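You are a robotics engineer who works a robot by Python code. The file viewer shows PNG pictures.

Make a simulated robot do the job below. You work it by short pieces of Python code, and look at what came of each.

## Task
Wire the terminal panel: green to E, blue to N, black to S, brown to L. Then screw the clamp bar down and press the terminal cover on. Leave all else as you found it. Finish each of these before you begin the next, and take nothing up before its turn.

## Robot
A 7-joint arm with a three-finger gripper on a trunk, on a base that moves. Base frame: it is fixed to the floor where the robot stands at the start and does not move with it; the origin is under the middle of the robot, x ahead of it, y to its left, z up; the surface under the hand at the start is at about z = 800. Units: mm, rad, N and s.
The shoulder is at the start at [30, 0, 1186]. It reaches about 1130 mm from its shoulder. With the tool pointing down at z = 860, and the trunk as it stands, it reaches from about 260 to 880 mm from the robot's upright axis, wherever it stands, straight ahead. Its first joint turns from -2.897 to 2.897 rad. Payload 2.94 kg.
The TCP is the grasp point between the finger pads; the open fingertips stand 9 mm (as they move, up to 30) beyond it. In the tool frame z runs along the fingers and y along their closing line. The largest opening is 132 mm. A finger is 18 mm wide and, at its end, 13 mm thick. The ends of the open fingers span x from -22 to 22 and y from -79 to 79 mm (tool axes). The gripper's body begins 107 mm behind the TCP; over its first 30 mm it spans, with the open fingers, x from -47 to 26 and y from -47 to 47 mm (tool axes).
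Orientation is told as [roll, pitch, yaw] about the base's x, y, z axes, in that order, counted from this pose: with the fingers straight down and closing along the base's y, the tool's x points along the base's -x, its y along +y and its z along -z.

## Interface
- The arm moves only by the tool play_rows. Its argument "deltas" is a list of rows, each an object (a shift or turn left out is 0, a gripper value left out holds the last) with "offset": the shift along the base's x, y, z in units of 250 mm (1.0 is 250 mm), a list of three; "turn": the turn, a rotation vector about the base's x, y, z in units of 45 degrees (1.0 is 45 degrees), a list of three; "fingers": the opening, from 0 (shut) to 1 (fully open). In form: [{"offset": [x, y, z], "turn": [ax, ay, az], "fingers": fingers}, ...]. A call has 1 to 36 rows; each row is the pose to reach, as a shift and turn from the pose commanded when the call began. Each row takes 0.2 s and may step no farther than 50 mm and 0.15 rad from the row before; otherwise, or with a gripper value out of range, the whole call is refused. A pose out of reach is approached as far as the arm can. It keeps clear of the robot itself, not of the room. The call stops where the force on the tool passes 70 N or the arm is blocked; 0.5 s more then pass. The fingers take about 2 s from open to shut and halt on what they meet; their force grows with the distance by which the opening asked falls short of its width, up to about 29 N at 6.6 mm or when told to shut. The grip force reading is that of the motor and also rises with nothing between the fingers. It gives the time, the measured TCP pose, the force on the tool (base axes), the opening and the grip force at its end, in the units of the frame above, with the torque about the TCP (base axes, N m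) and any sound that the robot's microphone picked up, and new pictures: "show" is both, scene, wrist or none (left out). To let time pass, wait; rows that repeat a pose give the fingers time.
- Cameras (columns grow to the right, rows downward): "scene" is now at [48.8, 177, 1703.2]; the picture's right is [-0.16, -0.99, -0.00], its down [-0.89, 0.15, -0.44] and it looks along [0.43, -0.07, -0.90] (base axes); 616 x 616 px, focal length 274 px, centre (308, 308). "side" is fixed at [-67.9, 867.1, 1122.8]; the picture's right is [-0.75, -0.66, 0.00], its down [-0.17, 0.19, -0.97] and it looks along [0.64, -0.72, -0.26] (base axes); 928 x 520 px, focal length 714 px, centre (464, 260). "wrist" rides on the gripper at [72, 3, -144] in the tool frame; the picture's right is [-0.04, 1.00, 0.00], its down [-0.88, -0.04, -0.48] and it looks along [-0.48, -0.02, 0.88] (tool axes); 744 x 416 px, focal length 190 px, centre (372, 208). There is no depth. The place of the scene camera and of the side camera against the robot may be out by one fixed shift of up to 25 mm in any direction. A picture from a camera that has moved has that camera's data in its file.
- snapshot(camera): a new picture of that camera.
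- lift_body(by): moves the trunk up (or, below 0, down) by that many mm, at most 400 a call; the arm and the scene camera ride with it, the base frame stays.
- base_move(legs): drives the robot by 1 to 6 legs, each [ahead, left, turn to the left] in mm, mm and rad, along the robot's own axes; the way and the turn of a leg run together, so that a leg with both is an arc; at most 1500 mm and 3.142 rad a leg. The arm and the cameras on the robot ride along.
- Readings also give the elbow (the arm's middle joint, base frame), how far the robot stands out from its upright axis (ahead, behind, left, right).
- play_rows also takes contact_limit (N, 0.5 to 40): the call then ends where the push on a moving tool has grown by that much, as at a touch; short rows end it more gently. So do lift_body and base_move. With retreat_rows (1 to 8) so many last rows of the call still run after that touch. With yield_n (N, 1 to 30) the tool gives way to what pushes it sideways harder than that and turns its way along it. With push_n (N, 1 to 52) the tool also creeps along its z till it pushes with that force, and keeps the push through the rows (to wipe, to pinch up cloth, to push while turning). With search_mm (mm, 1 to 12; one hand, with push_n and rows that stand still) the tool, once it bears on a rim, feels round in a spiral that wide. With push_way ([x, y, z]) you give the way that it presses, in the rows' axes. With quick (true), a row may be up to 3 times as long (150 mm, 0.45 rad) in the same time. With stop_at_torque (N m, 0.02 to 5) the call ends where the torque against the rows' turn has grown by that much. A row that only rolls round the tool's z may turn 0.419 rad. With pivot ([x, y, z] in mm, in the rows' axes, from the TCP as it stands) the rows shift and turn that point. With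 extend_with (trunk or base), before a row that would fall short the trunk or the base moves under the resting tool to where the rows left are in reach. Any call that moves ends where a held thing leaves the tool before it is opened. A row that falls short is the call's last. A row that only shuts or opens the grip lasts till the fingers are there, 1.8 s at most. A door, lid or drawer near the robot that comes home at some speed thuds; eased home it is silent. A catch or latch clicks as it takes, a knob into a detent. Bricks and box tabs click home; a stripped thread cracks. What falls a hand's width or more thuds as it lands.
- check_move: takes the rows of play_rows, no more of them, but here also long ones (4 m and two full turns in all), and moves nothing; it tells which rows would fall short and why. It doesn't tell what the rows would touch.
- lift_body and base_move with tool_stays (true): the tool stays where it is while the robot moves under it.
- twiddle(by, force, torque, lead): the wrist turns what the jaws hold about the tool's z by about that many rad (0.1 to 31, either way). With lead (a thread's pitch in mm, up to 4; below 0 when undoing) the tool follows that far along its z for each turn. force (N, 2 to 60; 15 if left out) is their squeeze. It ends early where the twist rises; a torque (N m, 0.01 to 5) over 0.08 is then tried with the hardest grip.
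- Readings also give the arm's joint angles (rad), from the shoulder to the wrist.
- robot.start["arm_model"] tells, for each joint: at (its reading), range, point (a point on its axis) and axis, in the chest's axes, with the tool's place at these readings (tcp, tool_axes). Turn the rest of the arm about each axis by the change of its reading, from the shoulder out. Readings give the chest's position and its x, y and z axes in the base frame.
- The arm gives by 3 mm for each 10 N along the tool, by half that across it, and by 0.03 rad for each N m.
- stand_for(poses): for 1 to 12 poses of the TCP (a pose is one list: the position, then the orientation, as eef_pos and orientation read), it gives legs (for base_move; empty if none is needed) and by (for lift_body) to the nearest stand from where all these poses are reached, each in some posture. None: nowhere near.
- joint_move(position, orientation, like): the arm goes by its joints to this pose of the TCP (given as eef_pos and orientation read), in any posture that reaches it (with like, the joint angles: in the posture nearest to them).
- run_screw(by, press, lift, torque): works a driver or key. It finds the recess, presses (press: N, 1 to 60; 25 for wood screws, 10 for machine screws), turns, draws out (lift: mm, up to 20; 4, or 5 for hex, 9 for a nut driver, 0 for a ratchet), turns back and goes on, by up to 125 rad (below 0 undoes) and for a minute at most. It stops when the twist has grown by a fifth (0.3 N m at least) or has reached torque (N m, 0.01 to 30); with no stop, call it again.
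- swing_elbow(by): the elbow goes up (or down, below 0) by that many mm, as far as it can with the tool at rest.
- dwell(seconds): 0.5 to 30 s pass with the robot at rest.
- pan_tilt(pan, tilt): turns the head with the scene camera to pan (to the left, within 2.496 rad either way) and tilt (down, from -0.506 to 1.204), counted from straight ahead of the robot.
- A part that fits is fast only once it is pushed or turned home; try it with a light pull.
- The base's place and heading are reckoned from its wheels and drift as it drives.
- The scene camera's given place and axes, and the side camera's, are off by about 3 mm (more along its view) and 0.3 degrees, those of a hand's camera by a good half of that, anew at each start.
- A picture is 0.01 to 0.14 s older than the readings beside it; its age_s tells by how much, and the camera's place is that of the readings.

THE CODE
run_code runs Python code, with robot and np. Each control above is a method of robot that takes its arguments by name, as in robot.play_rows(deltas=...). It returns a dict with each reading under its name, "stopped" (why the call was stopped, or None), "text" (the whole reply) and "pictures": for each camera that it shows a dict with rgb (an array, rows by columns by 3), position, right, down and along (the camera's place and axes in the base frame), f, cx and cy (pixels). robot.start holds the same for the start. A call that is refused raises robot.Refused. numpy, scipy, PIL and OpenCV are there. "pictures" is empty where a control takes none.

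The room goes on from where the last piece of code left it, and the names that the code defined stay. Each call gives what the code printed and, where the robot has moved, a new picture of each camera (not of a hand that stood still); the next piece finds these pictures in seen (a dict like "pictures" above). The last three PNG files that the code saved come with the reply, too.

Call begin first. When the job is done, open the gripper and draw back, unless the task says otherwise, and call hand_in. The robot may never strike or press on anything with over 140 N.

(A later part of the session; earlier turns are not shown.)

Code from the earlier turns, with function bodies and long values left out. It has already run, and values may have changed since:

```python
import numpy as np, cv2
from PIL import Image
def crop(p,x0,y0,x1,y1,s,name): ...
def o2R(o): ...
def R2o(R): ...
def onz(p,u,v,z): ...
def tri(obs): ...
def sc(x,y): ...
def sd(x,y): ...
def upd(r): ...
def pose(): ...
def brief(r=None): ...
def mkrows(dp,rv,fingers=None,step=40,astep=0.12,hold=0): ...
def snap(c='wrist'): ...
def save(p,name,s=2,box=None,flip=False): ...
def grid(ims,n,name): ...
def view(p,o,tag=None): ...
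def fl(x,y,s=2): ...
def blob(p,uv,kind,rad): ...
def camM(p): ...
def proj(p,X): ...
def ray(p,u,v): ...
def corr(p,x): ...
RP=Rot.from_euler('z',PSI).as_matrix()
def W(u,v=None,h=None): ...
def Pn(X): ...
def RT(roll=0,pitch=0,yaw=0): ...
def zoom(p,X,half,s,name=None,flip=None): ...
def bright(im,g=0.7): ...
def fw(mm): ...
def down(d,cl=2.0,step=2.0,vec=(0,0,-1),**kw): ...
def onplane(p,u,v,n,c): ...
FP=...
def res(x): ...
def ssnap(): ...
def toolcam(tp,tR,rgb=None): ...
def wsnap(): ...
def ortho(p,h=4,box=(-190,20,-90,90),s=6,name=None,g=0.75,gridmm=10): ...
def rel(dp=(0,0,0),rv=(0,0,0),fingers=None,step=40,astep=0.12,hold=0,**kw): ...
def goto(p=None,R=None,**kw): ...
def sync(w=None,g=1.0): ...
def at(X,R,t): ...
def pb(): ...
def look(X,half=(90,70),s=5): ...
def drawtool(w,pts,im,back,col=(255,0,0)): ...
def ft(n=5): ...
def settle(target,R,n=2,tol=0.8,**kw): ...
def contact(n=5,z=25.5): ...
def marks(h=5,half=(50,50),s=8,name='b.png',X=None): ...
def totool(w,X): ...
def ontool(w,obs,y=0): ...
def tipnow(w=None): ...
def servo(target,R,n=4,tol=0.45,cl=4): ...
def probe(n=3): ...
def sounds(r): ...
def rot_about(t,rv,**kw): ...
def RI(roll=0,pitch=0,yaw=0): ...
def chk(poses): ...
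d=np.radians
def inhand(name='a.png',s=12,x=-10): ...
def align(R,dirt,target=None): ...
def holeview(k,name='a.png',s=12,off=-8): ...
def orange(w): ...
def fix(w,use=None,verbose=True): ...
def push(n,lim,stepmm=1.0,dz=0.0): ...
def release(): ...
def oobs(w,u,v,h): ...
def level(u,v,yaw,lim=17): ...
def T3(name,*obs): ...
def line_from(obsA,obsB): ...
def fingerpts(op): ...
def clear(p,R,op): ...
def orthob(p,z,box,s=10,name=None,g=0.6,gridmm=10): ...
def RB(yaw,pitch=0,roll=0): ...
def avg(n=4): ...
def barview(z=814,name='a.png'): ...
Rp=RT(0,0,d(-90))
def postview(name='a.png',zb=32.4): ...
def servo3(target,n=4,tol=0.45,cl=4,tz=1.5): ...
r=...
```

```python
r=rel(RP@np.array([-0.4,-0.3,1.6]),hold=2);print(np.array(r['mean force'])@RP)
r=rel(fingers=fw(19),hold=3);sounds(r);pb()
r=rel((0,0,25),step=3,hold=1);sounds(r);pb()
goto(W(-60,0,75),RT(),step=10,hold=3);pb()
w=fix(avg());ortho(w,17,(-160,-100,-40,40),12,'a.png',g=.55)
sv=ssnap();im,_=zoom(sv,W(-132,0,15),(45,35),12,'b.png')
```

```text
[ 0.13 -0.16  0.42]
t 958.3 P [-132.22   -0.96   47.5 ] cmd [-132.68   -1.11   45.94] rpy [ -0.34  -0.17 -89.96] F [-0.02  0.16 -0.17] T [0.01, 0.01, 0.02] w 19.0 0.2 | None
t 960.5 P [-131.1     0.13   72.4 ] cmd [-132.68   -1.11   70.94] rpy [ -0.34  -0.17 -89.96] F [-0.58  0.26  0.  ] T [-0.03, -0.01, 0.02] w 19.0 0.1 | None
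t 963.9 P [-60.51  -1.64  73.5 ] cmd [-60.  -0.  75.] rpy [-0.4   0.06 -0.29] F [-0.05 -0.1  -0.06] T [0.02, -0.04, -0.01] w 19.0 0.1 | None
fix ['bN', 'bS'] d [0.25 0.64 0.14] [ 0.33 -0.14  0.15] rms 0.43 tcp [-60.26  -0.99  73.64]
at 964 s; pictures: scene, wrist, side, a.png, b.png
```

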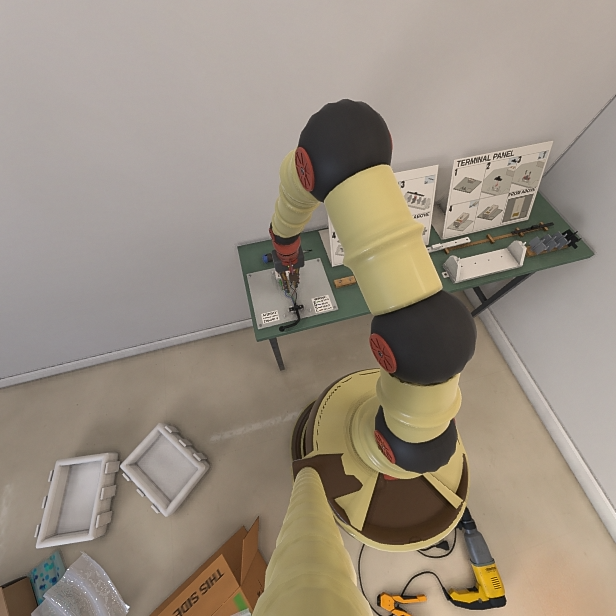

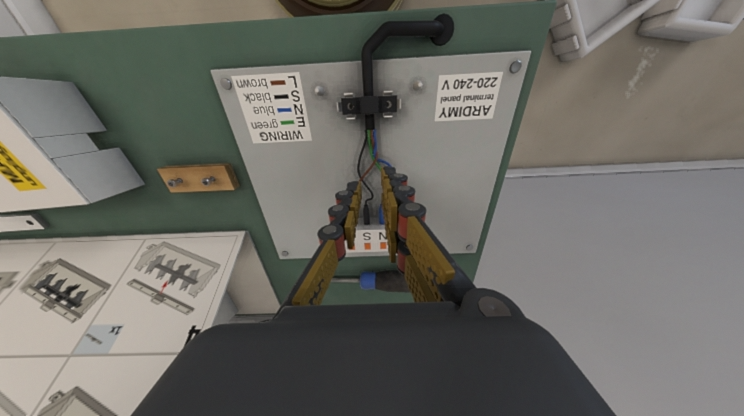

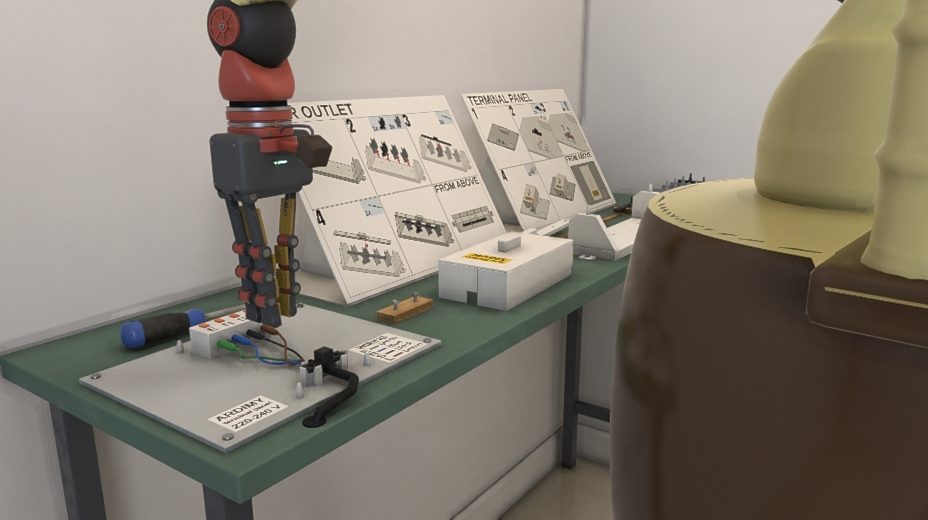

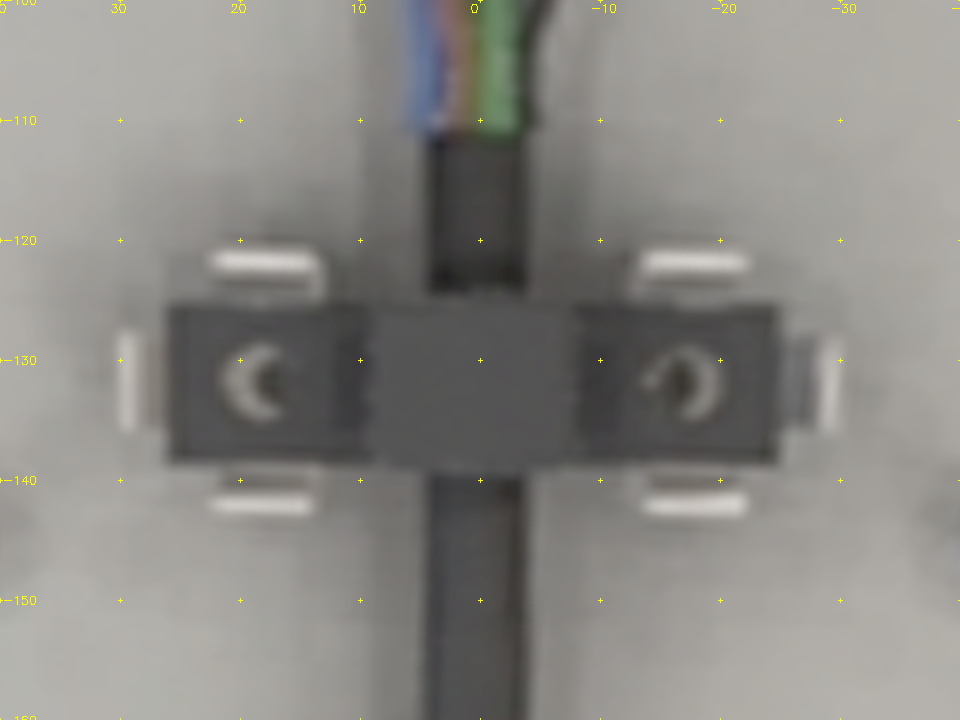

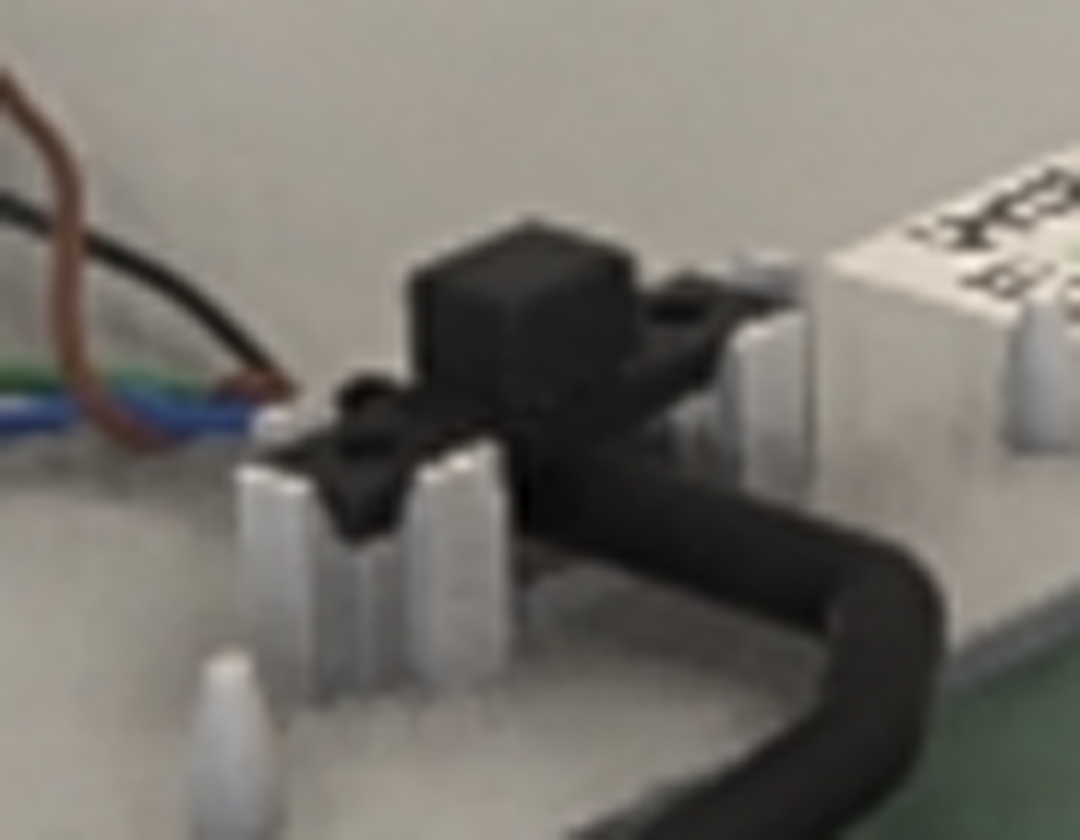

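```python
goto(W(-60,0,100),RT(),step=10)
goto([610,255,890],RB(0),step=20,hold=3);brief()
ws1=avg();im,bs1=zoom(ws1,[575,253,815],(45,30),13);Image.fromarray(bright(im,.7)).save('a.png')
sv=ssnap();im,bsv=zoom(sv,[575,253,815],(36,22),16,'b.png')
goto([520,225,880],RB(-60),step=20,hold=3);brief()
ws2=avg();im,bs2=zoom(ws2,[575,253,815],(45,40),13);Image.fromarray(bright(im,.7)).save('c.png')
```

```text
t 967.8 p [611.9, 252.9, 890.8] o [-0.004, -0.007, -0.005] F [-0.1, -0.8, -0.8] T [0.0, -0.01, 0.02] w 19.0 gf 0.1 stop None
   | mean force: [-0.16, -0.42, -0.1]
   | joints allow a turn about the tool's z of: [2.967, -2.793]
t 970.3 p [521.5, 223.0, 880.1] o [-0.003, -0.005, -1.046] F [-0.2, 1.4, 0.3] T [-0.03, -0.02, 0.02] w 19.0 gf 0.1 stop None
   | mean force: [-0.16, 0.04, 0.12]
   | joints allow a turn about the tool's z of: [2.094, -3.84]
at 970 s; pictures: scene, wrist, side, a.png, b.png, c.png
```

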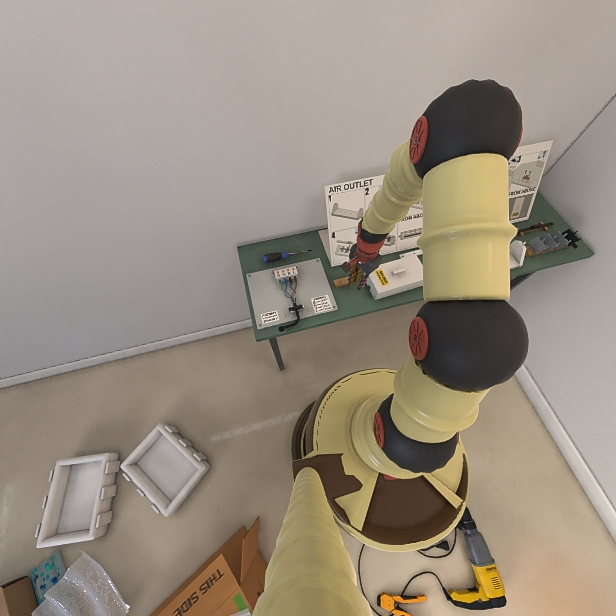

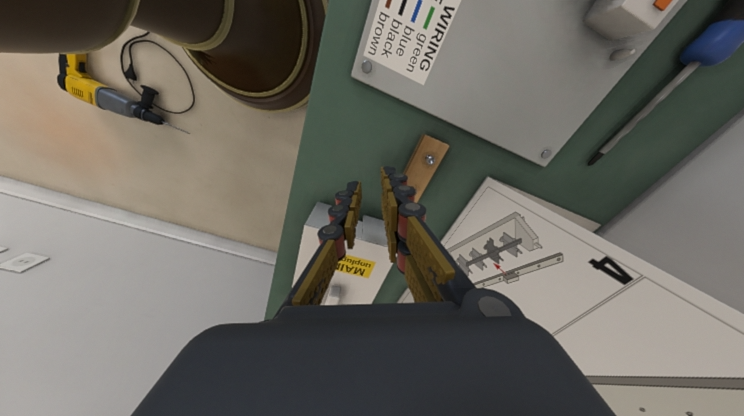

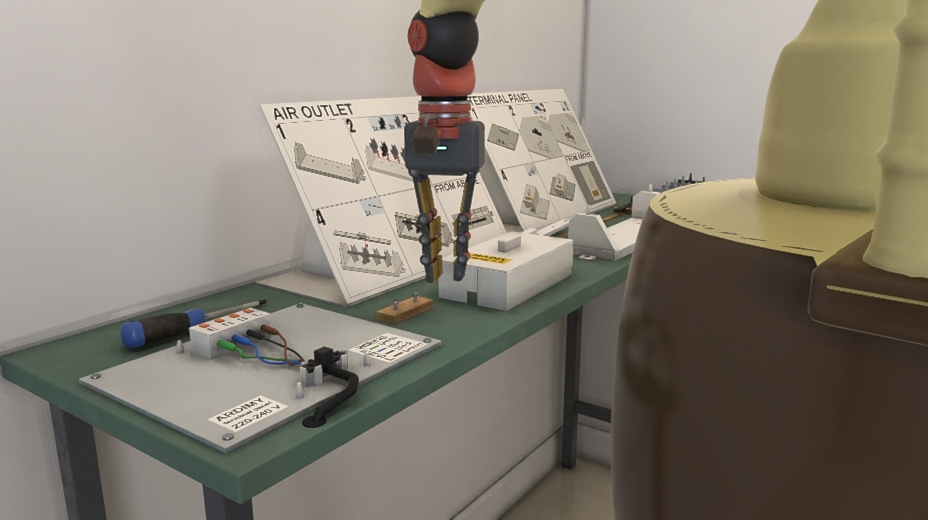

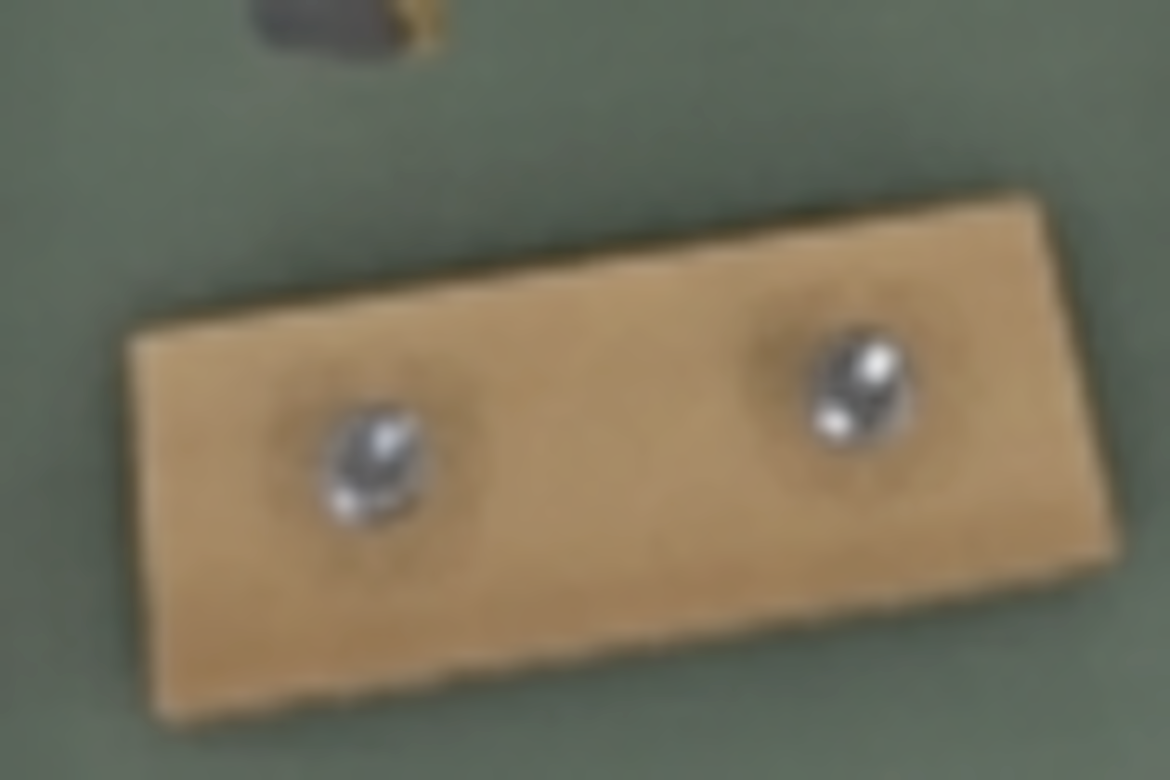

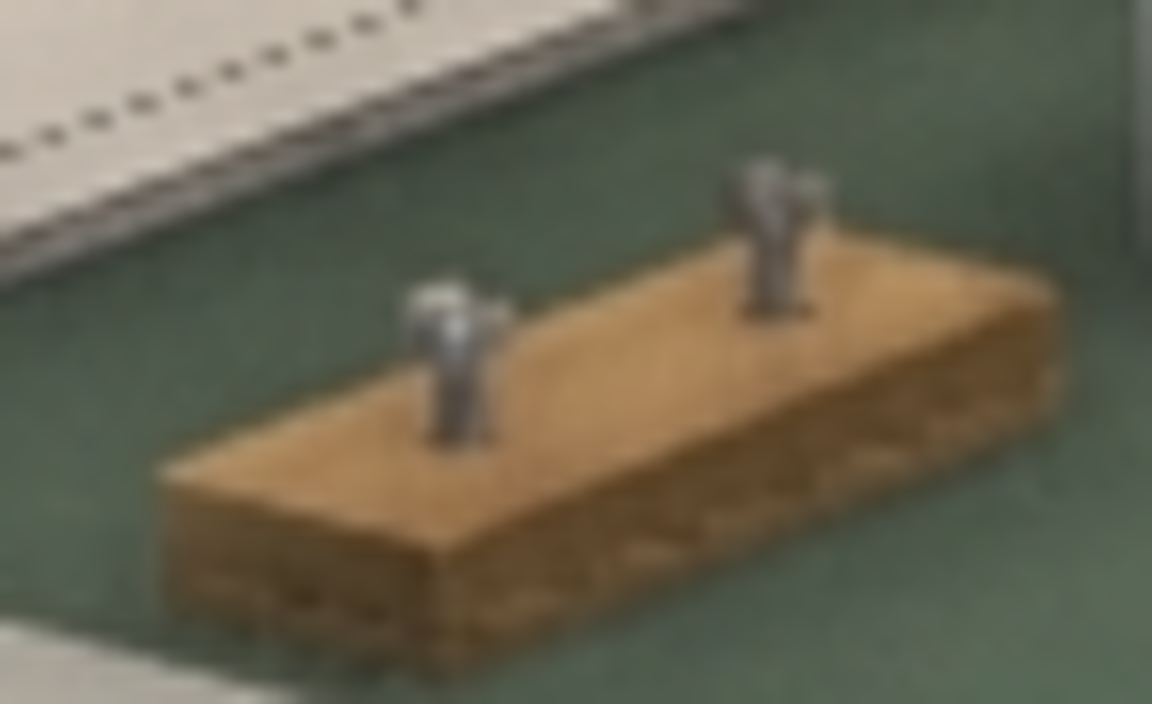

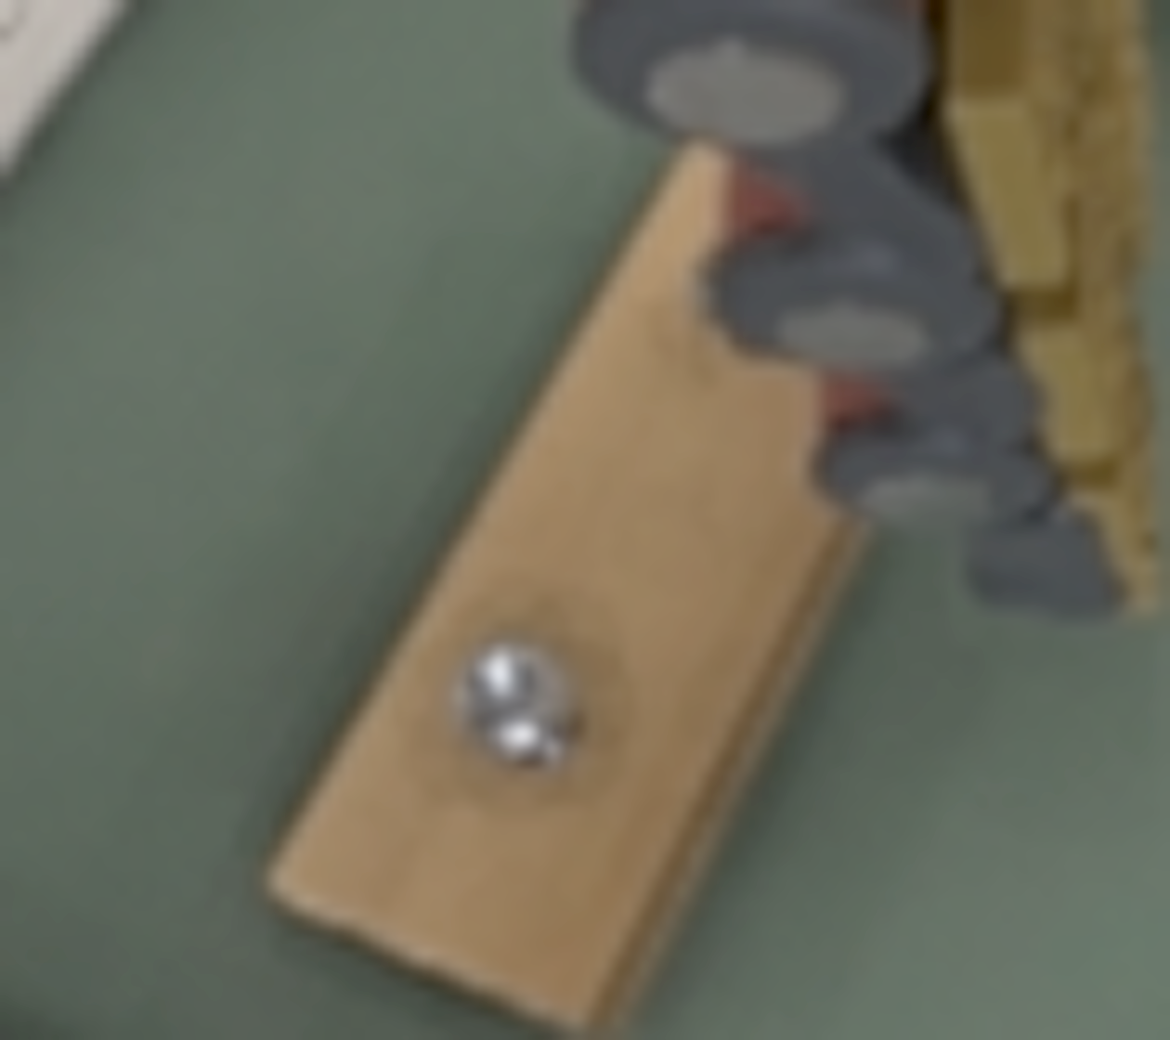

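```python
print('A top',*tri([bs1(372,463),bsv(458,305),bs2(510,695)]))
print('A top w+s',*tri([bs1(372,463),bsv(458,305)]))
print('B top',*tri([bs1(860,390),bsv(776,182)]))
print('A foot',*tri([bs1(372,463),bsv(460,440)]))
print('B foot',*tri([bs1(858,390),bsv(778,312)]))
print('corner',*tri([bs1(163,720),bsv(440,550)]),*tri([bs1(130,337),bsv(160,470),bs2(265,880)]))
print('bottom',*tri([bs1(163,720),bsv(440,675)]))
for a,b in(((318,470),(430,455)),((805,395),(915,385))): print('dia',np.linalg.norm(onz(*bs1(*a),824)-onz(*bs1(*b),824)))
print(np.linalg.norm(np.array([575,273,820])-sv['position'])/sv['f']/16)
```

```text
A top [568.74 270.51 824.05] [[-0.2, -0.4], [0.5, 0.1], [1.0, -0.1]]
A top w+s [569.18 270.77 824.22] [[0.1, 0.1], [0.1, -0.0]]
B top [572.96 231.07 824.18] [[0.2, 0.2], [0.2, -0.1]]
A foot [570.29 270.95 812.72] [[-0.4, -0.4], [-0.5, -0.1]]
B foot [574.8  229.58 812.09] [[0.0, 0.0], [0.0, -0.1]]
corner [552.23 288.81 812.31] [[0.2, 0.3], [0.3, -0.0]] [581.7  291.61 812.78] [[-0.5, -0.3], [0.2, 0.0], [0.9, -0.4]]
bottom [552.41 289.78 802.24] [[-0.2, -0.2], [-0.2, -0.1]]
dia 9.037278492579397
dia 9.052617512257395
0.08076059004404856
at 970 s; pictures: none, as the robot has not moved
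```

```python
Rs=RB(-43);sA=np.array([569.3,270.8,824.2]);sB=np.array([573.1,231.0,824.2])
tp_=np.array([6.5,0,19.3])   # head top in the tool
goto(sA-Rs@tp_+[0,0,40],Rs,step=15,fingers=fw(16))
r=settle(sA-Rs@tp_+[0,0,11],Rs,step=4,contact_limit=3);brief()
def screwview(S,name='a.png',s=14):
    w=avg();sv=ssnap()
    im,bk=zoom(w,S,(28,30),s);im=bright(im,.7);c=w['tp']+w['tR']@[6.5,0,0];c[2]=S[2]
    drawtool(w,[c],im,bk)
    im2,bs=zoom(sv,S,(28,30),s);drawtool(sv,[c]+[w['tp']+w['tR']@[x,y,25.5] for x,y in((22,8),(9,-8))],im2,bs)
    Image.fromarray(np.hstack([im,im2])).save(name);return w,bk,lambda x,y:bs(x-im.shape[1],y)
w,bk,bs_=screwview(sA)
```

```text
t 975.7 p [575.1, 267.0, 854.6] o [-0.007, -0.001, -0.756] F [0.5, 0.3, -0.5] T [0.01, -0.01, 0.02] w 16.2 gf 0.1 stop None
   | mean force: [0.11, 0.28, 0.48]
   | joints allow a turn about the tool's z of: [2.269, -3.665]
at 976 s; pictures: scene, wrist, side, a.png
```

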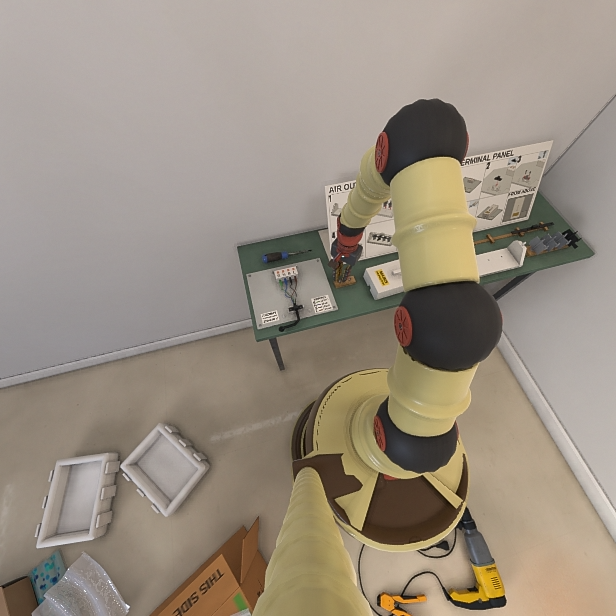

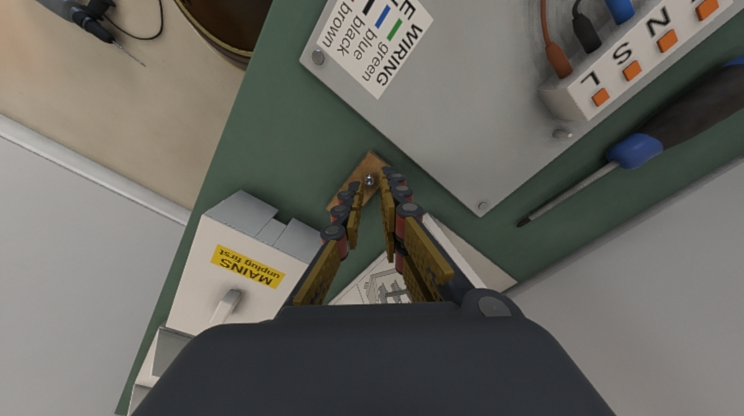

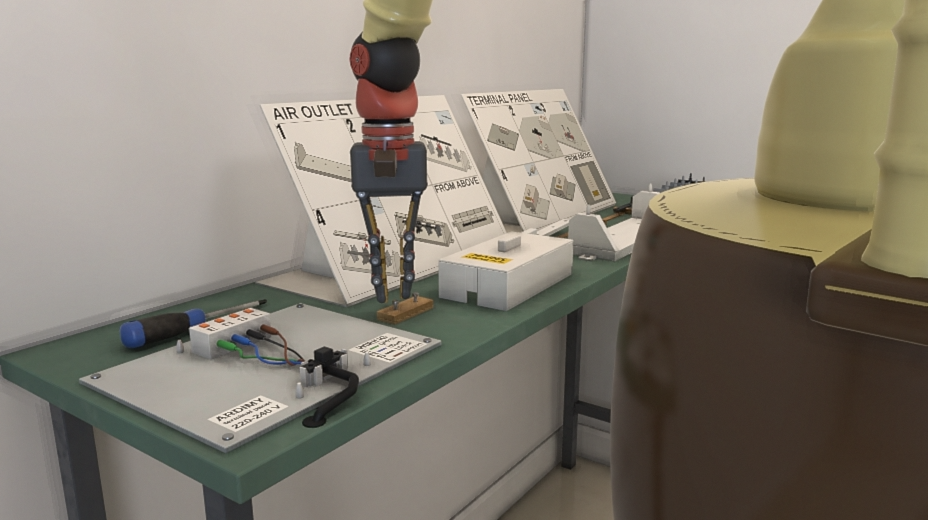

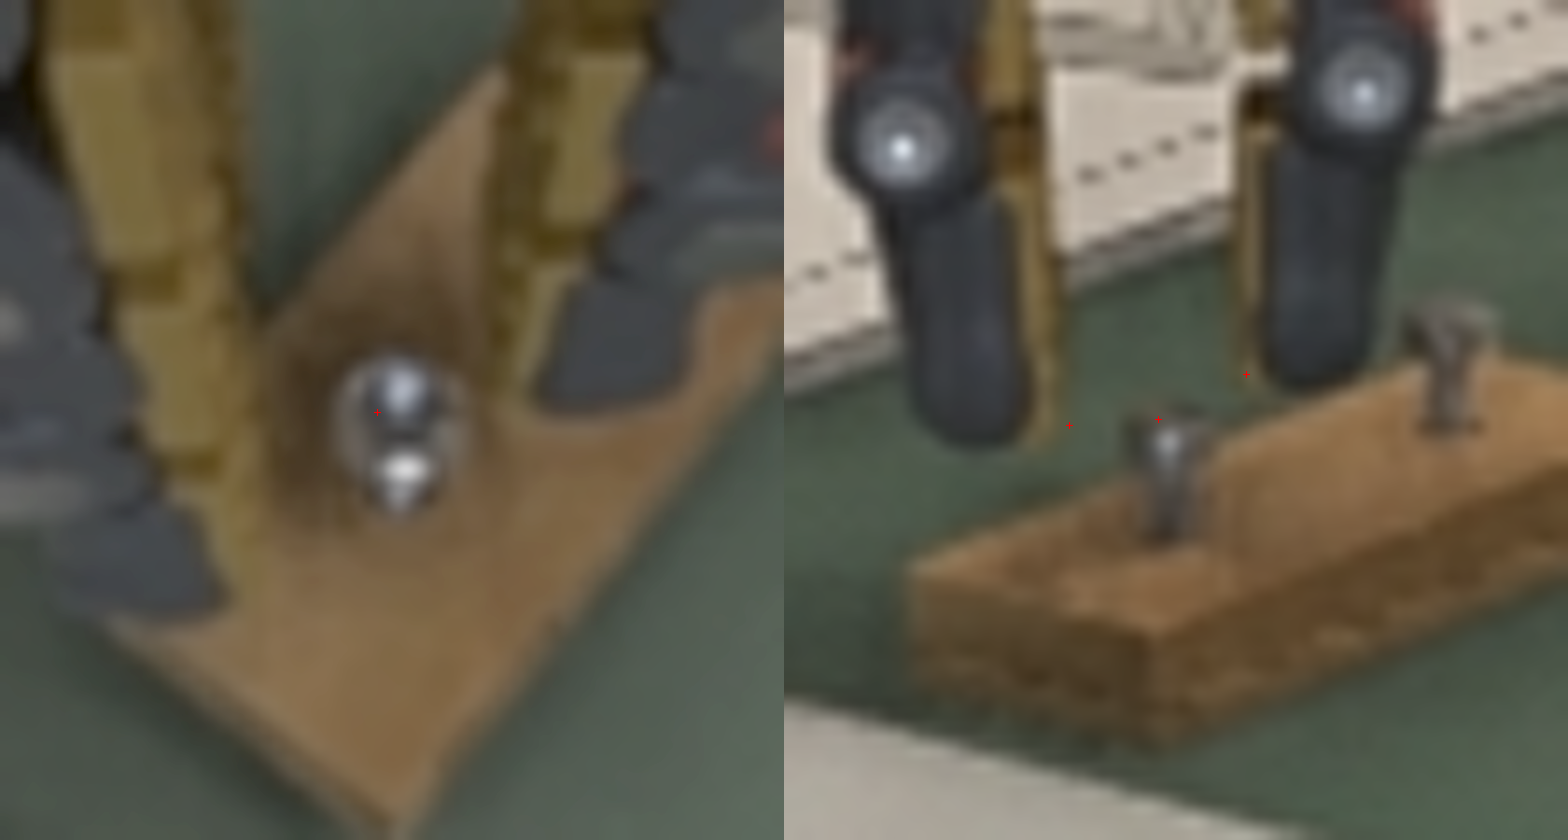

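```python
print(totool(w,onz(*bk(400,418),824)))
r=rel(Rs@np.array([0.3,-1.4,10.5]),step=1.5,contact_limit=3,hold=2);brief()
w,bk,bs_=screwview(sA)
```

```text
[ 6.98 -1.34 30.6 ]
t 977.9 p [572.4, 265.4, 843.8] o [-0.007, -0.001, -0.756] F [-0.3, 0.5, -0.8] T [0.01, 0.04, 0.02] w 16.2 gf 0.0 stop None
   | mean force: [-0.09, -0.21, -0.1]
   | joints allow a turn about the tool's z of: [2.269, -3.665]
at 978 s; pictures: scene, wrist, side, a.png
```

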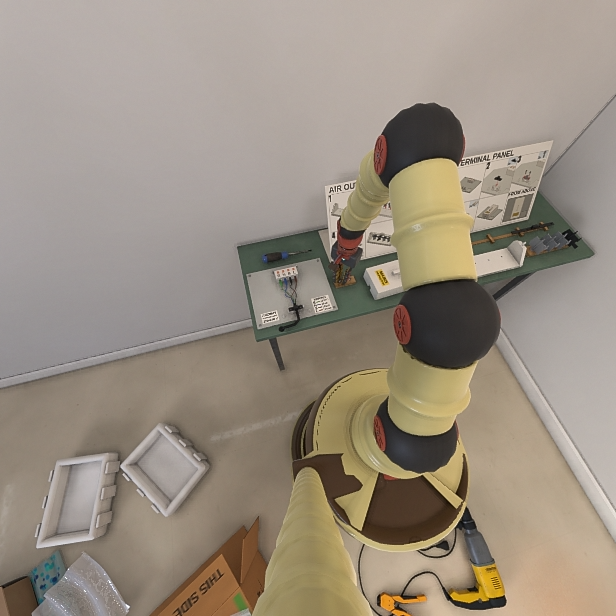

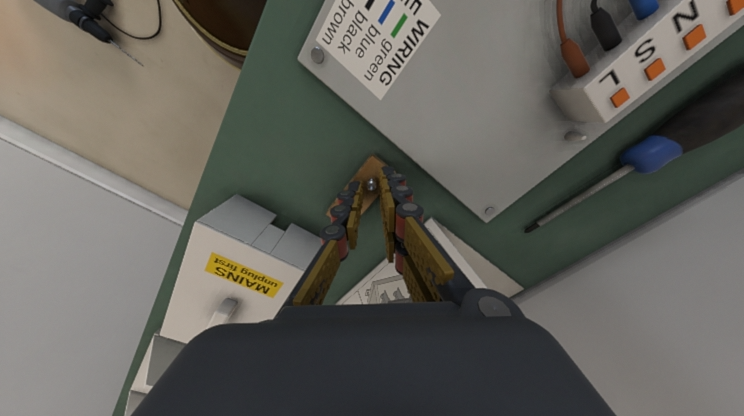

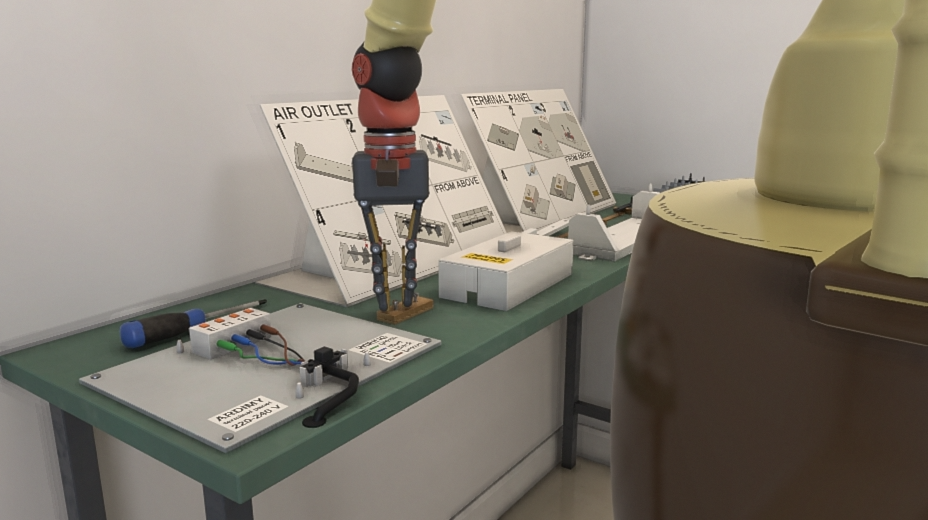

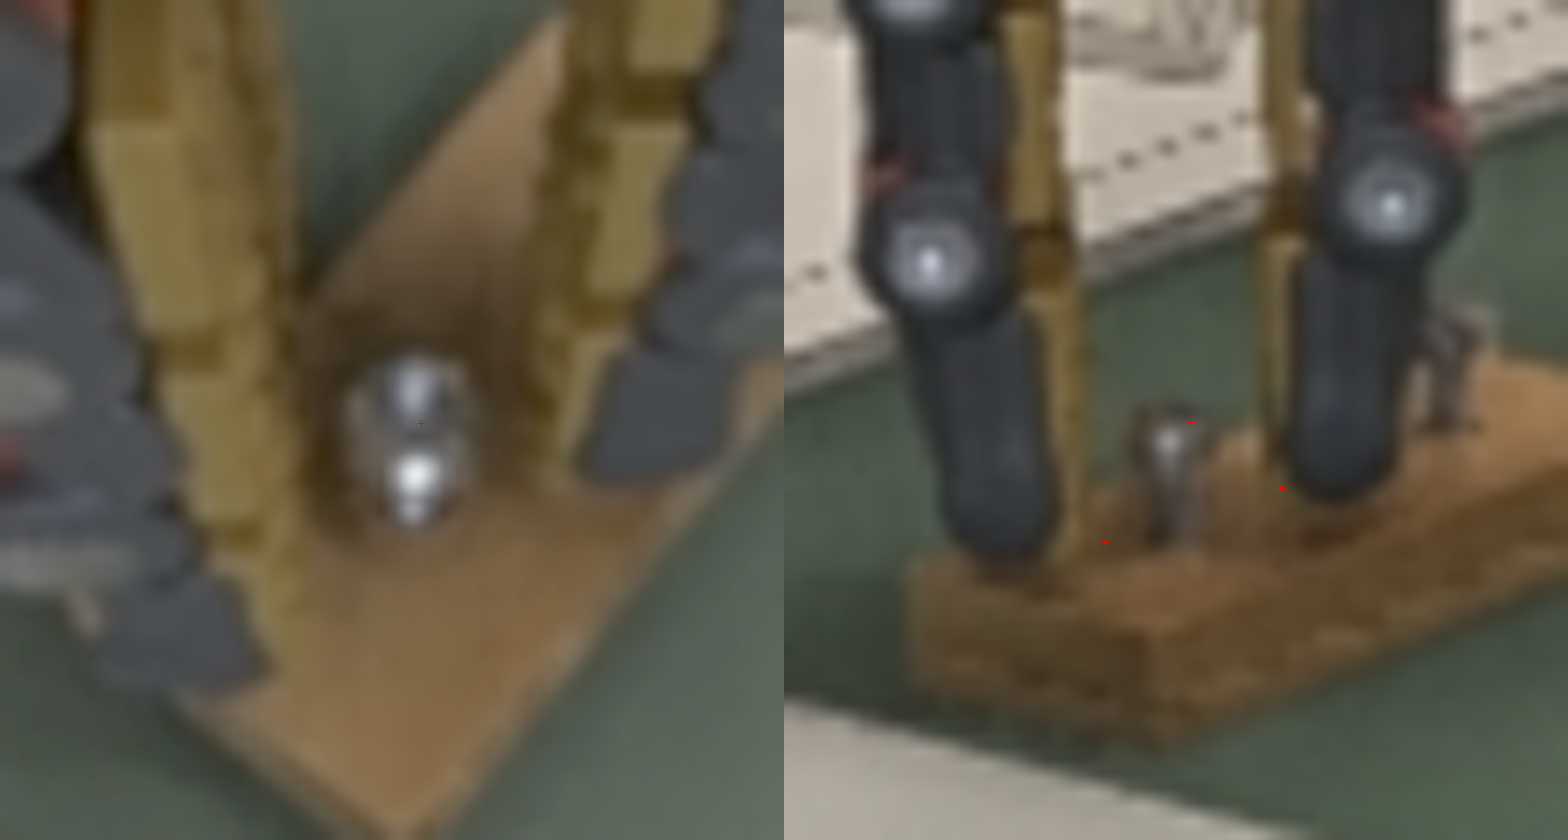

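```python
r=rel(Rs@np.array([0,0.5,-0.4]),hold=2);brief()
r=rel(fingers=fw(10.5),hold=2);brief()
r=rel(fingers=0,hold=3);brief();sounds(r)
w,bk,bs_=screwview(sA,'b.png')
```

```text
t 978.6 p [572.4, 265.5, 843.9] o [-0.007, -0.001, -0.756] F [-0.8, 0.4, 0.7] T [0.01, -0.06, 0.02] w 16.2 gf 0.1 stop None
   | mean force: [0.0, 0.12, -0.38]
   | joints allow a turn about the tool's z of: [2.269, -3.665]
t 979.8 p [572.1, 265.8, 843.6] o [-0.005, -0.007, -0.755] F [-0.5, -0.2, 0.1] T [-0.01, -0.03, 0.0] w 11.0 gf 0.0 stop None
   | mean force: [0.26, -0.05, -0.04]
   | joints allow a turn about the tool's z of: [2.269, -3.665]
t 981.4 p [571.9, 265.5, 844.0] o [-0.008, -0.007, -0.754] F [0.2, -0.1, -0.2] T [0.02, 0.01, 0.0] w 9.0 gf 28.7 stop None
   | mean force: [0.01, 0.11, 0.19]
   | joints allow a turn about the tool's z of: [2.269, -3.665]
at 981 s; pictures: scene, wrist, side, b.png
```

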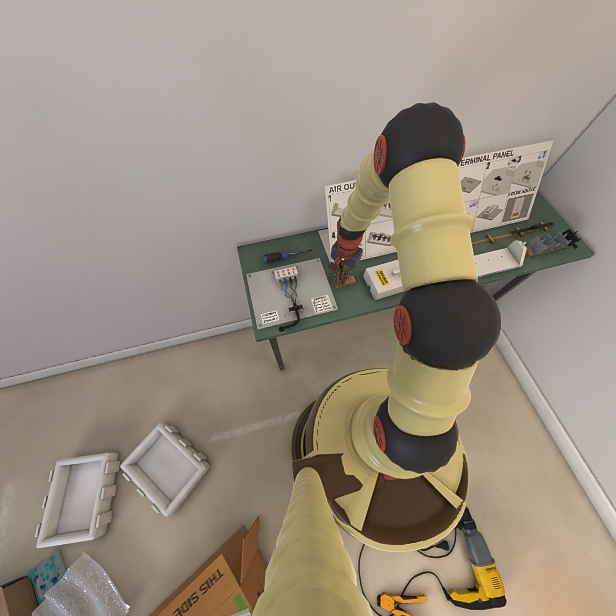

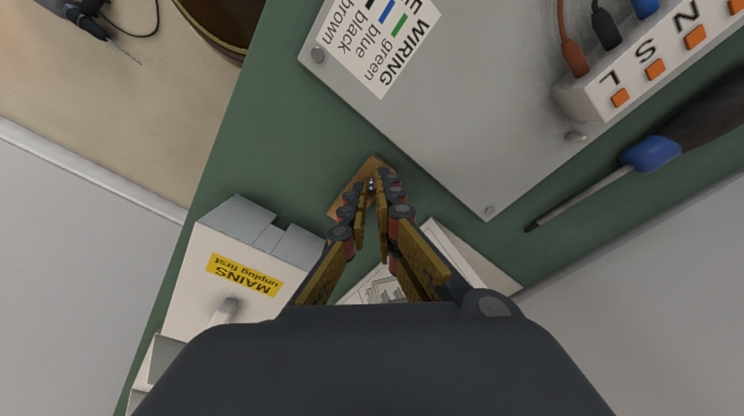

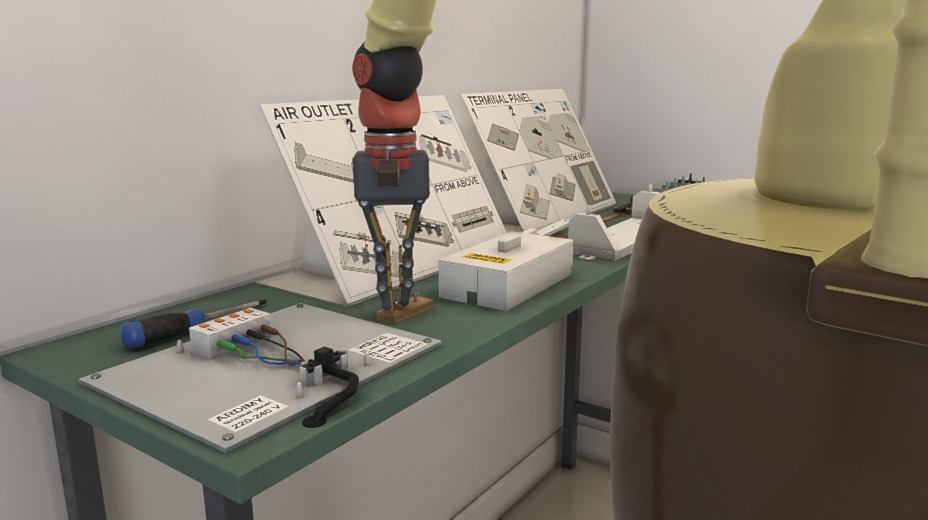

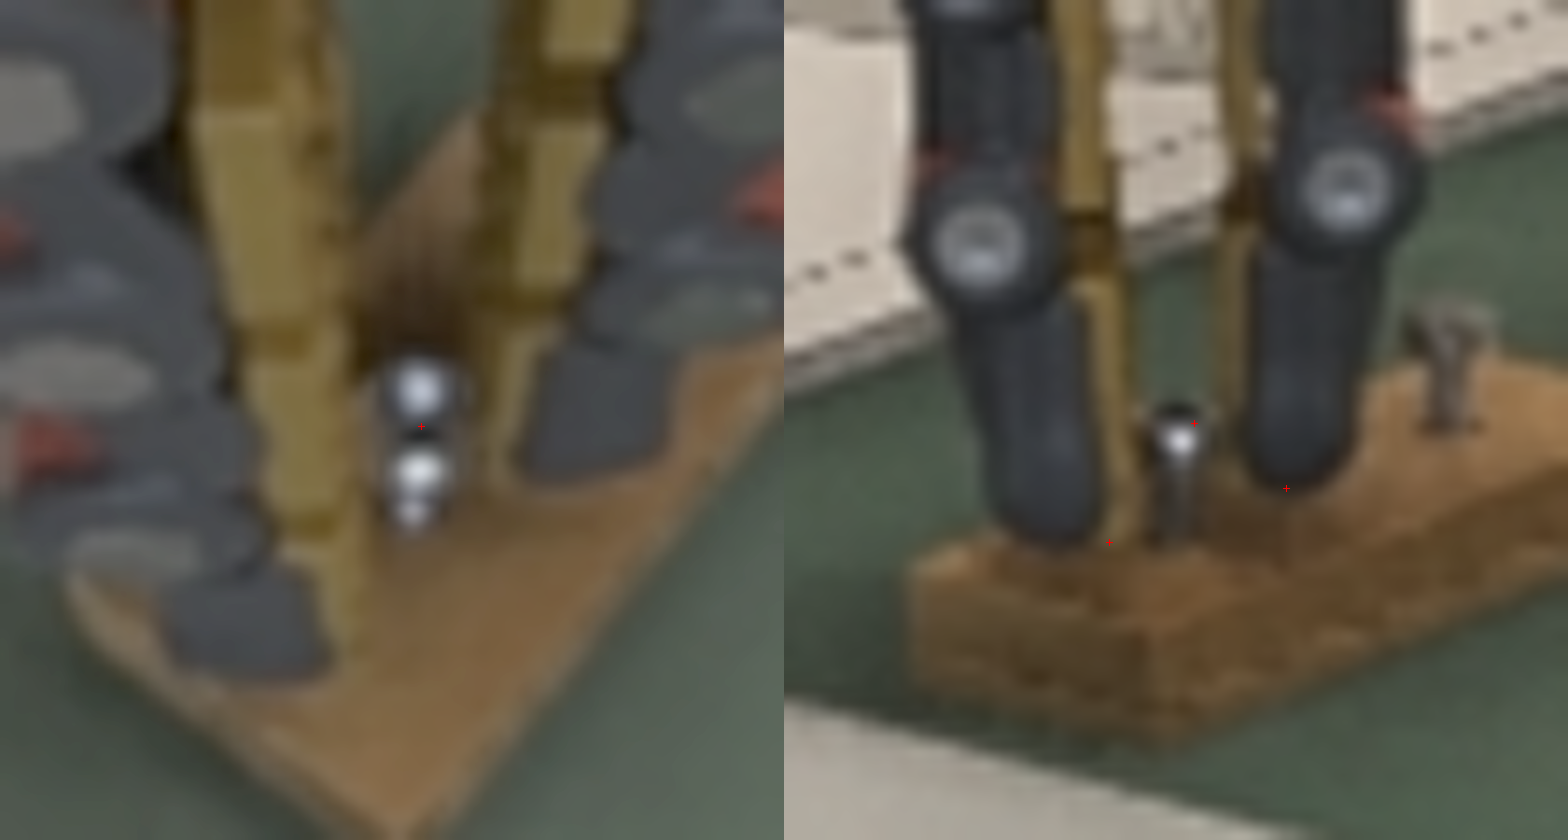

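```python
r=rel((0,0,14),step=1.2,contact_limit=4,hold=1);brief();sounds(r)
r=rel((0,0,20),step=4,hold=2);brief()
def heldview(name='a.png',s=16):
    w=avg(3);svs=[ssnap() for i in range(4)];sv=svs[-1];sv['rgb']=np.mean([q['rgb'] for q in svs],0).astype(np.uint8)
    c=w['tp']+w['tR']@[6.5,0,28]
    im,bk=zoom(w,c,(22,26),s);im=bright(im,.7)
    P=[w['tp']+w['tR']@[6.5,0,z] for z in(20,30,40)];drawtool(w,P,im,bk)
    im2,bs=zoom(sv,c,(26,26),s);im2=bright(im2,.8);drawtool(sv,P,im2,bs)
    Image.fromarray(np.hstack([im,im2])).save(name);return w,bk,lambda x,y:bs(x-im.shape[1],y)
r=goto(W(-90,-90,70),Rs,step=10,hold=3);pb()
wa,bka,bsa=heldview('a.png')
r=goto(W(-90,-90,70),RB(40),step=10,hold=3);pb()
wb,bkb,bsb=heldview('b.png')
```

```text
t 984.2 p [573.0, 266.1, 859.2] o [-0.008, -0.007, -0.754] F [-0.4, -0.6, -0.4] T [0.0, -0.03, 0.03] w 9.0 gf 28.8 stop None
   | joints allow a turn about the tool's z of: [2.269, -3.665]
t 985.9 p [571.2, 266.1, 878.0] o [-0.008, -0.007, -0.754] F [0.0, 0.2, -0.6] T [0.04, 0.03, 0.0] w 9.0 gf 28.8 stop None
   | mean force: [-0.26, -0.12, 0.35]
   | joints allow a turn about the tool's z of: [2.269, -3.665]
t 988.8 P [-91.64 -91.81  70.7 ] cmd [-90. -90.  70.] rpy [ -0.29   0.06 -49.11] F [-0.09  0.11  0.16] T [0.02, 0.02, 0.02] w 9.0 28.5 | None
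t 992.1 P [-91.33 -90.74  71.3 ] cmd [-90. -90.  70.] rpy [-0.57 -0.17 34.09] F [ 0.14 -0.21 -0.32] T [0.04, -0.02, 0.01] w 9.0 28.6 | None
at 992 s; pictures: scene, wrist, side, a.png, b.png
```

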